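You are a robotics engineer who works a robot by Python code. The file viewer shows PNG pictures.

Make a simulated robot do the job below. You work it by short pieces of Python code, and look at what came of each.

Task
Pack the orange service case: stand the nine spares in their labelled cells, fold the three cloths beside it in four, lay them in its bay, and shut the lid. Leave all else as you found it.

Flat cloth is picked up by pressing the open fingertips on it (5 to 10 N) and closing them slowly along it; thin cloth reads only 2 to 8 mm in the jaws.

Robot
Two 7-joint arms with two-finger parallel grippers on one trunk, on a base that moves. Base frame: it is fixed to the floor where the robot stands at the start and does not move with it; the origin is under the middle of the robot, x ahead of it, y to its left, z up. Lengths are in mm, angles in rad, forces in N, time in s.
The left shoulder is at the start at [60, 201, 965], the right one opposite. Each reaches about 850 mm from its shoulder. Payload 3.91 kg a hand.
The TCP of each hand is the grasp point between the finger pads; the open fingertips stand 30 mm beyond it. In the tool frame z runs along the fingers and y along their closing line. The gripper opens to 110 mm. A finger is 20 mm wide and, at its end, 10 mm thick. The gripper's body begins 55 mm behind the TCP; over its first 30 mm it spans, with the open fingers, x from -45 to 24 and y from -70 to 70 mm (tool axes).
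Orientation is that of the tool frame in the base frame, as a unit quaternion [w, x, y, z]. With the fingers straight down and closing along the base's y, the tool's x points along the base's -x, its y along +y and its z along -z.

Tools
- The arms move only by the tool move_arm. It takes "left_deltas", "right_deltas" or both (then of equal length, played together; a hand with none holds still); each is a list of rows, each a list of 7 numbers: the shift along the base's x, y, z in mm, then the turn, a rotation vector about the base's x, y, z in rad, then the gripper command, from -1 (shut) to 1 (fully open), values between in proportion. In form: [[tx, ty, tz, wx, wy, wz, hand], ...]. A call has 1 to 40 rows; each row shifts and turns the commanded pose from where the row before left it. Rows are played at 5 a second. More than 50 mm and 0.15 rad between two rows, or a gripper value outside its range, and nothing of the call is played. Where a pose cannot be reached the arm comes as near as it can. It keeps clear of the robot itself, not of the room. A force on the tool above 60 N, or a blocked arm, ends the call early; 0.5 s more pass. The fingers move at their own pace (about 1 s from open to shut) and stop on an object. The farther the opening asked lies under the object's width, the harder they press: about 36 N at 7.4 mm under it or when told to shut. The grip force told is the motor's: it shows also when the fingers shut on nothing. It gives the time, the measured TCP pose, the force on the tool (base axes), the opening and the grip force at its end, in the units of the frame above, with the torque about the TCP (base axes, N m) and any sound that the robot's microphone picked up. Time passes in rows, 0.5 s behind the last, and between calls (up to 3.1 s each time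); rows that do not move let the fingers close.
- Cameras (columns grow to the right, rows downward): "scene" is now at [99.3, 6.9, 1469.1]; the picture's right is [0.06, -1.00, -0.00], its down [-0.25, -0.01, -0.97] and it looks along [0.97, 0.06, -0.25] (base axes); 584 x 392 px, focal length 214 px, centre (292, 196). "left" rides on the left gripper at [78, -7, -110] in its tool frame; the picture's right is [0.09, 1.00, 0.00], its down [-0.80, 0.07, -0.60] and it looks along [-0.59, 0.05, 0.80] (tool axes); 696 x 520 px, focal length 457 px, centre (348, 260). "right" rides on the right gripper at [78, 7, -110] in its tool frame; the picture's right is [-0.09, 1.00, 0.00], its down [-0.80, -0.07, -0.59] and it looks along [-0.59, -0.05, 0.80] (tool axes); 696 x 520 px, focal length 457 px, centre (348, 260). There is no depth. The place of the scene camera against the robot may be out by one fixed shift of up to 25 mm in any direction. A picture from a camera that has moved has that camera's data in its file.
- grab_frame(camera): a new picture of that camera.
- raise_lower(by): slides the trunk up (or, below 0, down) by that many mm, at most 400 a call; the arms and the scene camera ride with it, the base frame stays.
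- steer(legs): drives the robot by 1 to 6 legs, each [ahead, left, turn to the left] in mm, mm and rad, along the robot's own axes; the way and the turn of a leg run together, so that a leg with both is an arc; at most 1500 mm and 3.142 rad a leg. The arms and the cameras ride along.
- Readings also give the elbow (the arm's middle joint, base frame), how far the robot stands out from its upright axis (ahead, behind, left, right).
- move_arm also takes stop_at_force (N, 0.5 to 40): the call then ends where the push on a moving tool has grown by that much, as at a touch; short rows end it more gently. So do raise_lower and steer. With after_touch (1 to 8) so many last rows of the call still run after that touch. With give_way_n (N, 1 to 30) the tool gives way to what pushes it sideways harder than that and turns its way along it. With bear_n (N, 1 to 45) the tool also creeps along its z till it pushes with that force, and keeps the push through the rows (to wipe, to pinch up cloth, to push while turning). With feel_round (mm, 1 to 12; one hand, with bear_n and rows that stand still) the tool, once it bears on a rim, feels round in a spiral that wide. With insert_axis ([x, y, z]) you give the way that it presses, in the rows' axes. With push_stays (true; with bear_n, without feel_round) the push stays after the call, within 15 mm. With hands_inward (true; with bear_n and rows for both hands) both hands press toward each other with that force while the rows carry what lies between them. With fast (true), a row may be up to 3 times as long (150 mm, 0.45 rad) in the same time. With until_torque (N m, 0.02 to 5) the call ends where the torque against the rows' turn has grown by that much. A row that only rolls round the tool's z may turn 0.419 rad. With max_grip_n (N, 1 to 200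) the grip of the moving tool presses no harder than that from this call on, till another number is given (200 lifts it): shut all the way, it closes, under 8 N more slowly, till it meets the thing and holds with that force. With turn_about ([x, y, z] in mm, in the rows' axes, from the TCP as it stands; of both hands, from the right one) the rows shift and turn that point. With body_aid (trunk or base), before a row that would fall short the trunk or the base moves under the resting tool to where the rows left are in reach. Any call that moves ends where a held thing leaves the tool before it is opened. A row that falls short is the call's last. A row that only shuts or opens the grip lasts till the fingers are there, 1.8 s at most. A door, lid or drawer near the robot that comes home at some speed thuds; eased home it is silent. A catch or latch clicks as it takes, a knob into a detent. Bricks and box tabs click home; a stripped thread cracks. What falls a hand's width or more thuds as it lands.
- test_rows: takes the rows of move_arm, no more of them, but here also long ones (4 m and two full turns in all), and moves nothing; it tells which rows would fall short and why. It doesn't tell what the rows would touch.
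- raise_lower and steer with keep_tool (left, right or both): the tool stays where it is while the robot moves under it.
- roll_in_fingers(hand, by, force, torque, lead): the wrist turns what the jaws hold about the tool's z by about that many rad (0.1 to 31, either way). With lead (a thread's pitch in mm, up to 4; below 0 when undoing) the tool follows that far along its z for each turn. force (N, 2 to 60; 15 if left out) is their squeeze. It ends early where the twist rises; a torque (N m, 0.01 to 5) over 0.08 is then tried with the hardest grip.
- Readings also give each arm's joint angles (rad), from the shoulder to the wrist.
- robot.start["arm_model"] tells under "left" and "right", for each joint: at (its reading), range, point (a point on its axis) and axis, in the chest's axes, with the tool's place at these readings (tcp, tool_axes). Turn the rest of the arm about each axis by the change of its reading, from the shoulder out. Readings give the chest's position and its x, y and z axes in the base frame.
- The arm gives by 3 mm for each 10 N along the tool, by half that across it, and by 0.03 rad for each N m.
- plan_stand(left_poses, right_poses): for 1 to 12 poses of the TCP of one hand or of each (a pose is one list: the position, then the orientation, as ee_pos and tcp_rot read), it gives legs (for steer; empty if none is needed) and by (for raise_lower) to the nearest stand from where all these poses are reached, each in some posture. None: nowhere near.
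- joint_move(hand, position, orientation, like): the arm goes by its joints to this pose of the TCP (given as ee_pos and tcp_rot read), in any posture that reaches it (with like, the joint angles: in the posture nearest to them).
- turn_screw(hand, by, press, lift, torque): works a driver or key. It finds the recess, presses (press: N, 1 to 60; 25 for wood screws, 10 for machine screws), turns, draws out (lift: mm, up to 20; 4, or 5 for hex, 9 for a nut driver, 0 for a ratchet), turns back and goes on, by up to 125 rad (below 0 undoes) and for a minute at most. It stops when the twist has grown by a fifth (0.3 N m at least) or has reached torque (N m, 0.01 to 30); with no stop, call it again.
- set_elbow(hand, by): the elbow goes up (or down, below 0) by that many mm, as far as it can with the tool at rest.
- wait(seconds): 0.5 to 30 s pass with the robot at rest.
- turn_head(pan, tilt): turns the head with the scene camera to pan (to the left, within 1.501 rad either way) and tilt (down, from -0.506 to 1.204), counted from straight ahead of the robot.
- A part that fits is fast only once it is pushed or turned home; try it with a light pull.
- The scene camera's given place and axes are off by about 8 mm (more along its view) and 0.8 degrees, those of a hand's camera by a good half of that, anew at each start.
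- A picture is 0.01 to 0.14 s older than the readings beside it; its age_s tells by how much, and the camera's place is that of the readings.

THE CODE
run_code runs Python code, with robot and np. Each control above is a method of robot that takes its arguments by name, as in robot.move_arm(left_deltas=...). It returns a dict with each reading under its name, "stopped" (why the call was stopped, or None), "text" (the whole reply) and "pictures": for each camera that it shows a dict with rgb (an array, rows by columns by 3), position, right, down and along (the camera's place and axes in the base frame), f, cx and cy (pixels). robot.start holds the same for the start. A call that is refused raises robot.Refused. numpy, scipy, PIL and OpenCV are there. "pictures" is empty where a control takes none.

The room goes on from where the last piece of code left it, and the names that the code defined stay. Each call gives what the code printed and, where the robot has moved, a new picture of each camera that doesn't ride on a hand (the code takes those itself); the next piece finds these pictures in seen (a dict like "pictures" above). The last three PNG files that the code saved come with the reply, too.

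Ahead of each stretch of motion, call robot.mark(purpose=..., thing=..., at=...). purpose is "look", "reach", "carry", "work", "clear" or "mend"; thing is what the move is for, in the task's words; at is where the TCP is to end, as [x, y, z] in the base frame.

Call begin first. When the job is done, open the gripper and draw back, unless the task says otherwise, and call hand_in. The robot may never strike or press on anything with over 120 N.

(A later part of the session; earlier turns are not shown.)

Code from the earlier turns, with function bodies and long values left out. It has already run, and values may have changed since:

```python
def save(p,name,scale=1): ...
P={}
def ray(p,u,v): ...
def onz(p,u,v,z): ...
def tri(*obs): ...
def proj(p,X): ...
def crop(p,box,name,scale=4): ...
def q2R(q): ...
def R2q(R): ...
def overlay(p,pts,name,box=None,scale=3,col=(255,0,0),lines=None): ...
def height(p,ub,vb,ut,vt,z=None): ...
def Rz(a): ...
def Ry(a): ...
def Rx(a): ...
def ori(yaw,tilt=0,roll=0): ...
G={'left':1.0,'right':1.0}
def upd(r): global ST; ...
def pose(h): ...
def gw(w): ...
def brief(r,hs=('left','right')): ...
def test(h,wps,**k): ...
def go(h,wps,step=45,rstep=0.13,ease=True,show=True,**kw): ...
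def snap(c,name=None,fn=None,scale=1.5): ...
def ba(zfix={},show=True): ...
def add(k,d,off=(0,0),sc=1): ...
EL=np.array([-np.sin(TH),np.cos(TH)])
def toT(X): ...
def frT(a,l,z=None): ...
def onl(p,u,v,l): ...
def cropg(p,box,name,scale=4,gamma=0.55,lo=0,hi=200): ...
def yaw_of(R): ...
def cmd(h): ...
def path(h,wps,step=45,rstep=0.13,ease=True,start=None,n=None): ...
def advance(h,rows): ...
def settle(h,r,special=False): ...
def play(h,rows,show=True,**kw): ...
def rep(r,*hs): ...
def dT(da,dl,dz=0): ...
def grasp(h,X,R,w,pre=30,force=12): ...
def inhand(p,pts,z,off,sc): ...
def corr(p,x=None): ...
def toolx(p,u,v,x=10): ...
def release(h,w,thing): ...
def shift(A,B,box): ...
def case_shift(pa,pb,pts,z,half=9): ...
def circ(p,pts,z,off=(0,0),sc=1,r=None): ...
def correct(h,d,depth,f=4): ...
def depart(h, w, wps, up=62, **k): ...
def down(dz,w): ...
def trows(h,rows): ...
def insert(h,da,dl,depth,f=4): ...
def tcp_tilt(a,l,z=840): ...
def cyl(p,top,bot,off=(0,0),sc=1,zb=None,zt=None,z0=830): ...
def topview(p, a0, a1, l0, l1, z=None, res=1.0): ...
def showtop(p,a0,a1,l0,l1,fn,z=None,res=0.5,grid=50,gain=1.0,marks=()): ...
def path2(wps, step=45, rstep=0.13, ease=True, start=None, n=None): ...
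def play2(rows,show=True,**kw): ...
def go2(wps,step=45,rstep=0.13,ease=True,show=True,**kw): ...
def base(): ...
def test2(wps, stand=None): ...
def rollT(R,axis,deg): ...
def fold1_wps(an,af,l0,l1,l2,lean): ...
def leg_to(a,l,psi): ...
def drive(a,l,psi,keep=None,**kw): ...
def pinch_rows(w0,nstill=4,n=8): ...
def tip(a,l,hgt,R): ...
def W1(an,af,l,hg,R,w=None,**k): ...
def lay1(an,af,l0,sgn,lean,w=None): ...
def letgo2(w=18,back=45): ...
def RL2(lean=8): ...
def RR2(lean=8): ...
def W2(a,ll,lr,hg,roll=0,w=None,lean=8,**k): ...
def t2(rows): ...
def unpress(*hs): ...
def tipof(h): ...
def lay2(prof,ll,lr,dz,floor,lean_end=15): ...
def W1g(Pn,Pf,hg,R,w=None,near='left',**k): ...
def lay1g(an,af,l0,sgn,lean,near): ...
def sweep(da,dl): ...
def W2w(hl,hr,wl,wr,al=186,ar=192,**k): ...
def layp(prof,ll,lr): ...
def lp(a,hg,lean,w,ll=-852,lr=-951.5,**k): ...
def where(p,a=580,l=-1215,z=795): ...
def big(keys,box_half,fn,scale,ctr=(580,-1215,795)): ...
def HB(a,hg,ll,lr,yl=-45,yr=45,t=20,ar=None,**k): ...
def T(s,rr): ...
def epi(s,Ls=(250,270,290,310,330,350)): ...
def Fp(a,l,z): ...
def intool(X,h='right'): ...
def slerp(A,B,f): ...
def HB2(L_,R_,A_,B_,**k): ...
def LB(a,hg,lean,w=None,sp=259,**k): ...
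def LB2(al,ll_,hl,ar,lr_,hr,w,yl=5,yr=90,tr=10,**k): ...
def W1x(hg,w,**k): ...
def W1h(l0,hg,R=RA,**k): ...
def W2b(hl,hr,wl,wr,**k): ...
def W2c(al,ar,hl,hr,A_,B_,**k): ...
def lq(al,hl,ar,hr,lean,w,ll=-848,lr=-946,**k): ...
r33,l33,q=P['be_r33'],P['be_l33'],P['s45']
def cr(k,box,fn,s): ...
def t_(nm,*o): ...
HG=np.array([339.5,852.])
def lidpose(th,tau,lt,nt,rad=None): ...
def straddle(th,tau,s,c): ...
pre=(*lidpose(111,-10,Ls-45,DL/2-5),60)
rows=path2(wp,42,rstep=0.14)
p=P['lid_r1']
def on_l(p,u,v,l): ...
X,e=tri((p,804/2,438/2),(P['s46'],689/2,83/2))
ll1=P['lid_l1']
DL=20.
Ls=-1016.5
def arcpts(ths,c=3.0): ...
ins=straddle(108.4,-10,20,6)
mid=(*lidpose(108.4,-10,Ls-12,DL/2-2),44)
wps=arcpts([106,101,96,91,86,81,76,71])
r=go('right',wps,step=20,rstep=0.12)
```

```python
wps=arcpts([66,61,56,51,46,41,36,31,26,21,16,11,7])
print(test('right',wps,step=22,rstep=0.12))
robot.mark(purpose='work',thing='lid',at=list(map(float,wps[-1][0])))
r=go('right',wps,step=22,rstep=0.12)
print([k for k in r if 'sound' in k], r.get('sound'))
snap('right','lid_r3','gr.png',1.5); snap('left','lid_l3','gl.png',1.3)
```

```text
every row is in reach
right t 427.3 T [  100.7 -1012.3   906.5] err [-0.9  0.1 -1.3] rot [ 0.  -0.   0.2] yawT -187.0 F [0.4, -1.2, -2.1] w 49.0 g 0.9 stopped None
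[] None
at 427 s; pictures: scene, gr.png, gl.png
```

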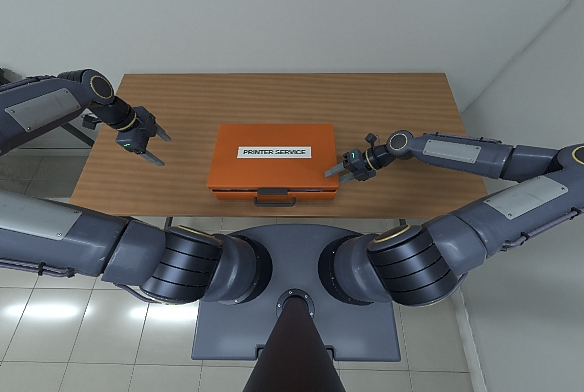

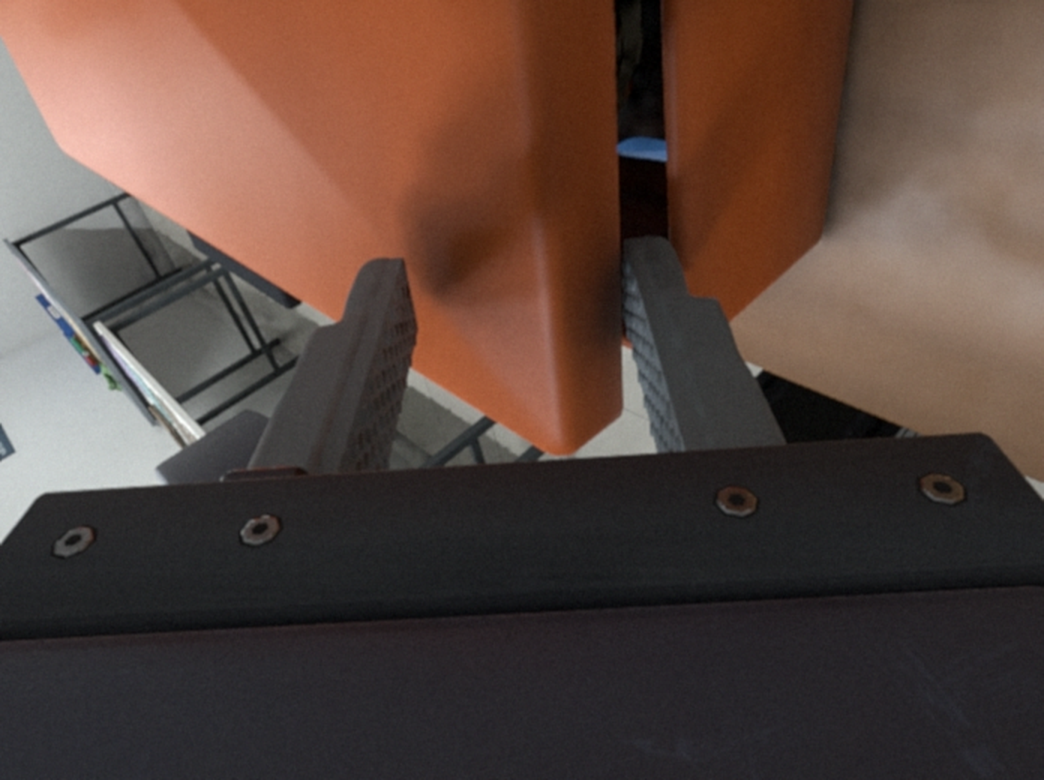

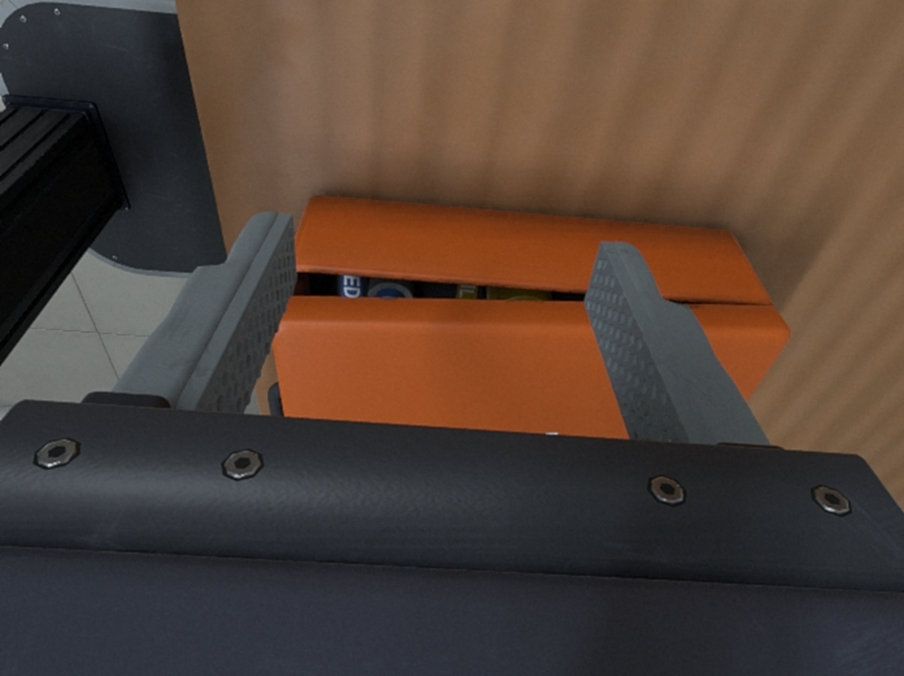

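```python
p,R=pose('right'); w=49.
cands=[toT(p+R@np.array([0,s*w/2,30])) for s in(1,-1)]; print(cands)
def wedge(th,ov,zt):
    _,R=lidpose(th,45,0,0); yup=R[:,1]*np.sign(R[2,1])
    corner=frT(97.5,Ls+ov,852+zt)
    return (corner+yup*w/2-30*R[:,2],R,w)
wps=[wedge(3.5,8.5,12),wedge(2,5,7),wedge(1,1.5,3.5),wedge(0,-2,1.5),wedge(0,-6,0)]
robot.mark(purpose='work',thing='lid',at=list(map(float,wps[-1][0])))
rows=path('right',wps,step=3.6,rstep=0.05,ease=False); print(len(rows))
r=play('right',rows)
print([l for l in r['text'].split('\n') if any(k in l.lower() for k in('sound','hear','click','thud','micro'))])
snap('right','lid_r4','gr.png',1.5); snap('left','lid_l4','gl.png',1.3)
```

```text
[array([   96.1, -1007.5,   868.3]), array([ 100.2, -973.7,  903.5])]
7
right t 429.0 T [   96.6 -1024.1   890.9] err [-1.7  1.8  0.4] rot [0.1 0.2 0. ] yawT -180.1 F [-0.5, 1.2, 2.7] w 49.0 g 1.5 stopped None
[]
at 429 s; pictures: scene, gr.png, gl.png
```

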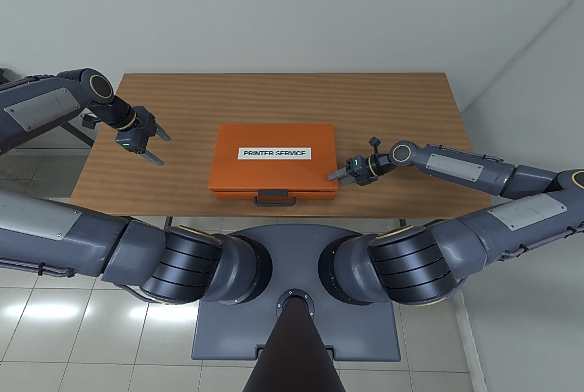

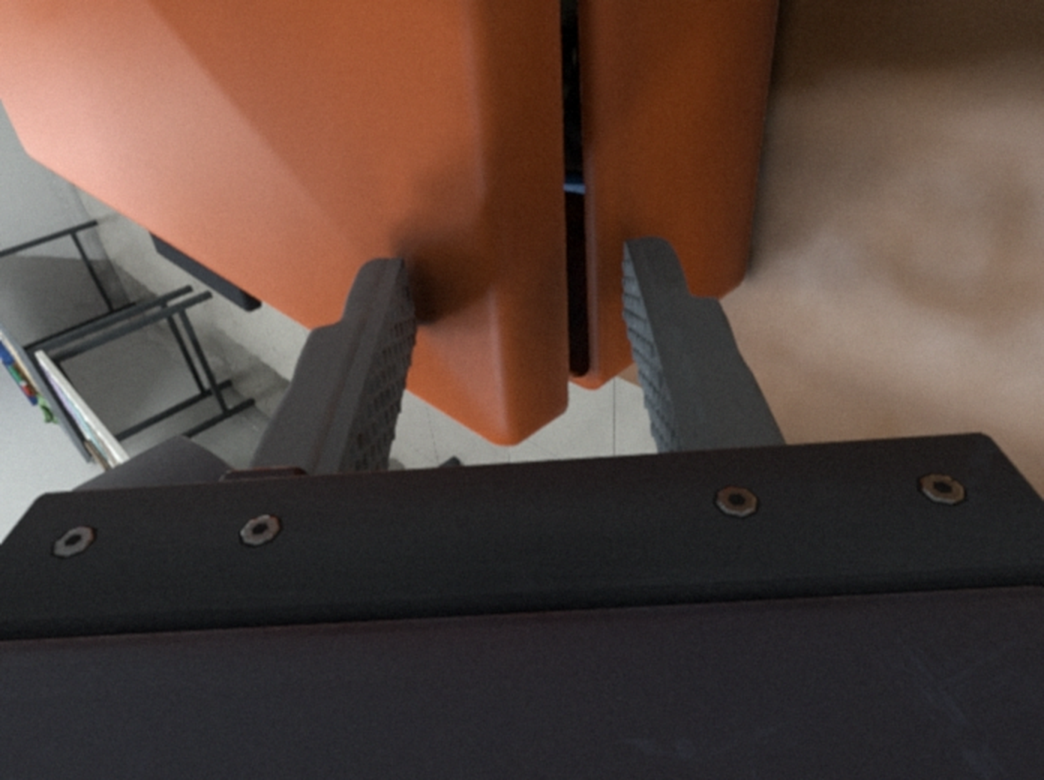

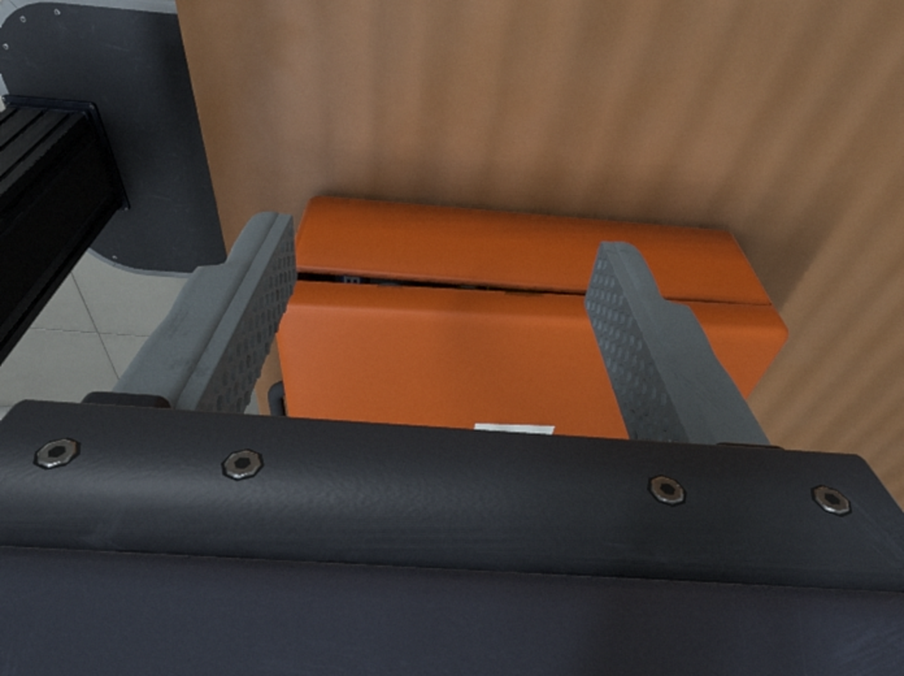

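```python
g=G['right']
rows=[[*dT(0,-1,-3),0,0,0,g]]*2+[[0,0,-3,0,0,0,g]]*4
robot.mark(purpose='work',thing='lid',at=list(map(float,pose('right')[0]+dT(0,-2,-18))))
r=play('right',rows,stop_at_force=30)
print(r['text'][:900])
snap('right','lid_r5','gr.png',1.5); snap('left','lid_l5','gl.png',1.3)
```

```text
right t 430.5 T [   96.2 -1027.2   879.4] err [0. 0. 0.] rot [0. 0. 0.] yawT -179.8 F [0.1, -1.8, 23.7] w 50.7 g 8.2 stopped None
  >> heard: click
time: 430.5
left_ee_pos: [575.2, 26.4, 1011.3]
left_tcp_rot: [0.06, 0.561, 0.825, -0.039]
left_contact_force: [0.4, -0.1, 0.2]
left_moment: [0.03, 0.05, 0.0]
left_gripper_width: 78.6
left_gripper_force: 0.0
left_joint angles: [1.244, 0.572, 1.014, 1.744, -0.763, 1.127, -1.545]
left_elbow: [292.0, -27.0, 1346.0]
right_ee_pos: [742.6, -512.6, 879.4]
right_tcp_rot: [-0.387, 0.903, 0.173, -0.073]
right_contact_force: [0.1, -1.8, 23.7]
right_moment: [0.85, 0.36, 0.03]
right_gripper_width: 50.7
right_gripper_force: 8.2
right_joint angles: [1.232, 1.213, 0.995, 2.073, -0.927, 0.672, -2.836]
right_elbow: [705.0, -921.0, 1147.0]
right joints allow a turn about the tool's z of: [6.283, -0.349]
trunk travel left (down, up): [-583.0, 7.0]
robot x, y, heading: [357.3, -501.2, 0.382]
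stands out: [460.0, 290.0, 530.0, 600.0]
chest position: [355.9, -498.5, 1138.0]
chest axes: [[0.9267, 0.3758, -0.0005]
at 431 s; pictures: scene, gr.png, gl.png
```

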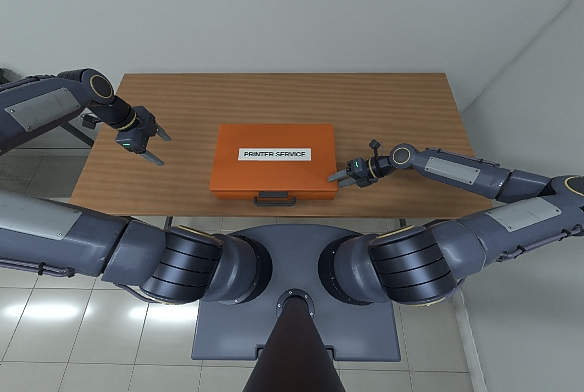

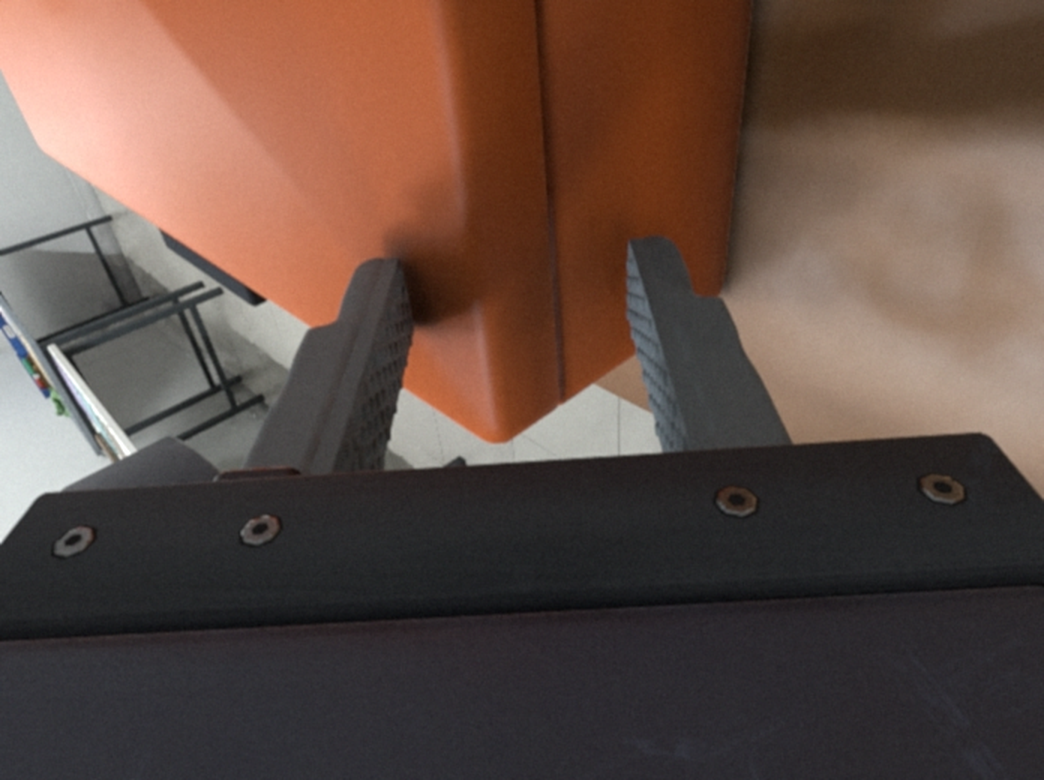

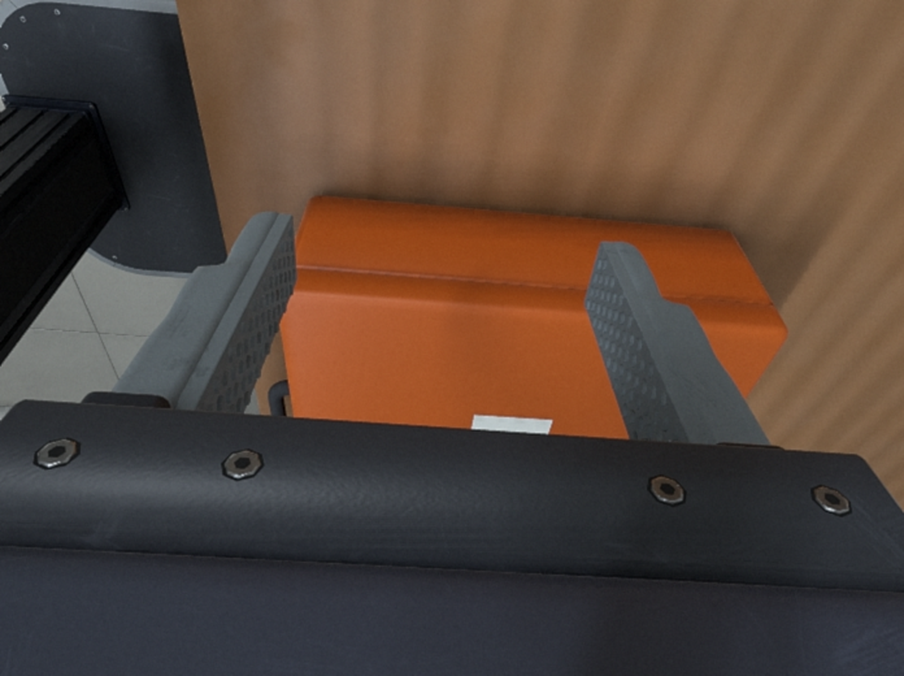

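```python
p,R=cmd('right')
wps=[(p+dT(0,-5,16),R,50),(p+dT(5,-45,55),R,70),(p+dT(25,-140,130),R,100)]
print(test('right',wps))
robot.mark(purpose='clear',thing='lid',at=list(map(float,wps[-1][0])))
r=go('right',wps,step=30)
print([l for l in r['text'].split('\n') if 'heard' in l])
q=snap('scene','s47','s47.png',2); snap('right','lid_r6','gr.png',1.5); snap('left','lid_l6','gl.png',1.3)
```

```text
every row is in reach
right t 433.2 T [  121.4 -1167.   1001.3] err [0. 0. 0.] rot [0. 0. 0.] yawT -180.2 F [-0.1, -0.2, 0.1] w 100.0 g 0.2 stopped None
[]
at 433 s; pictures: scene, s47.png, gr.png, gl.png
```

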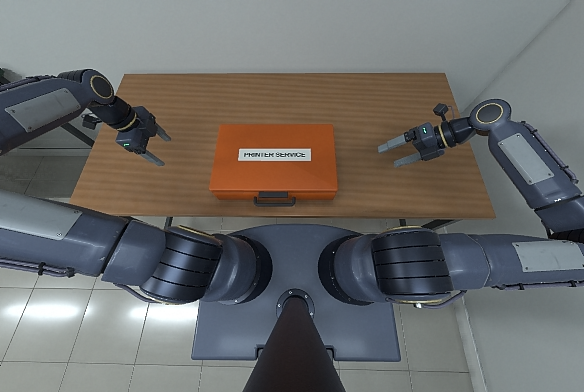

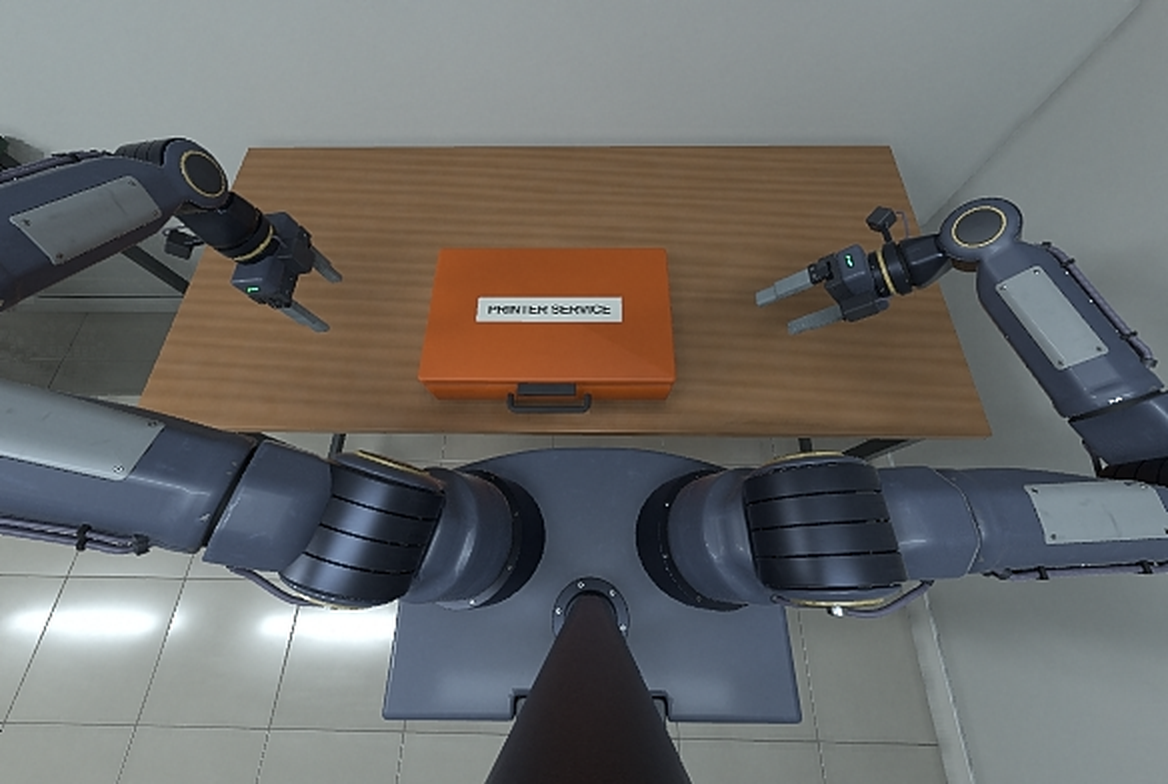

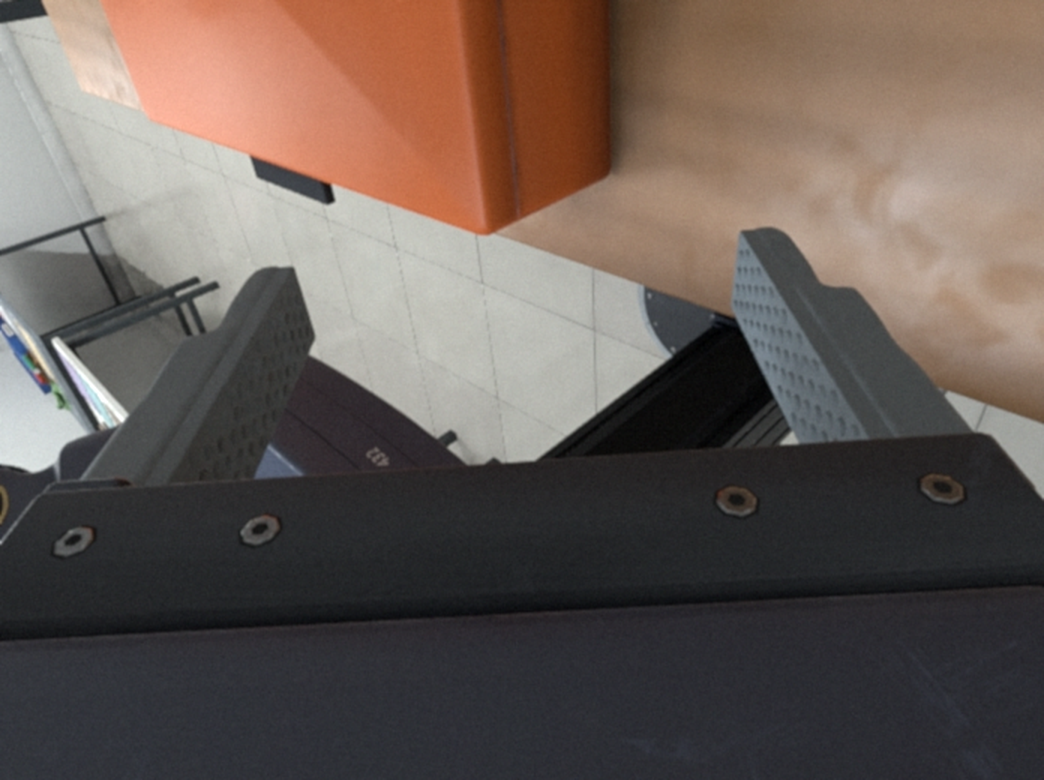

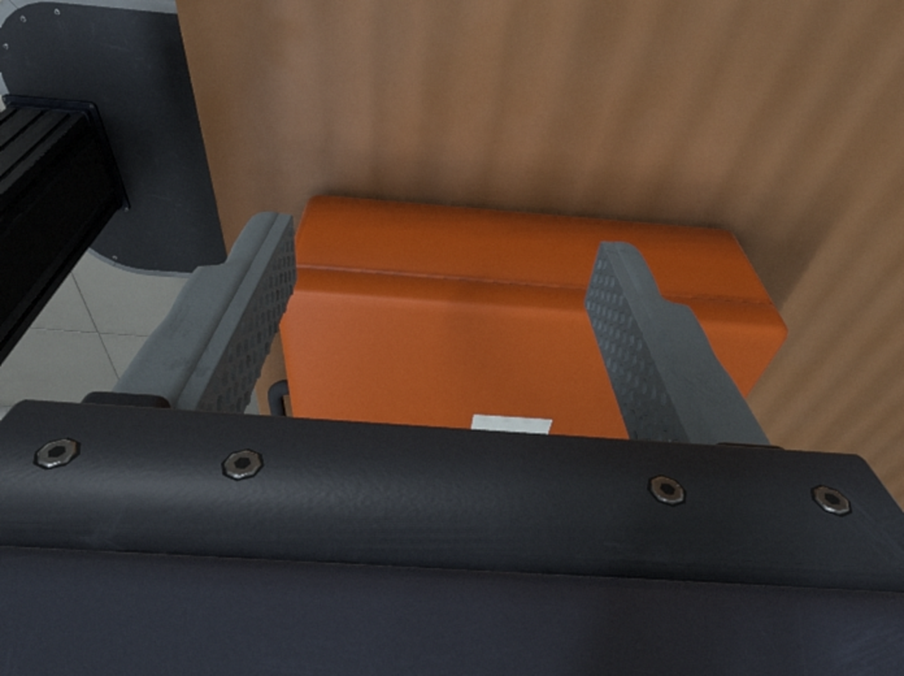

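Request:
hand_in()

```text
Handed in.
```

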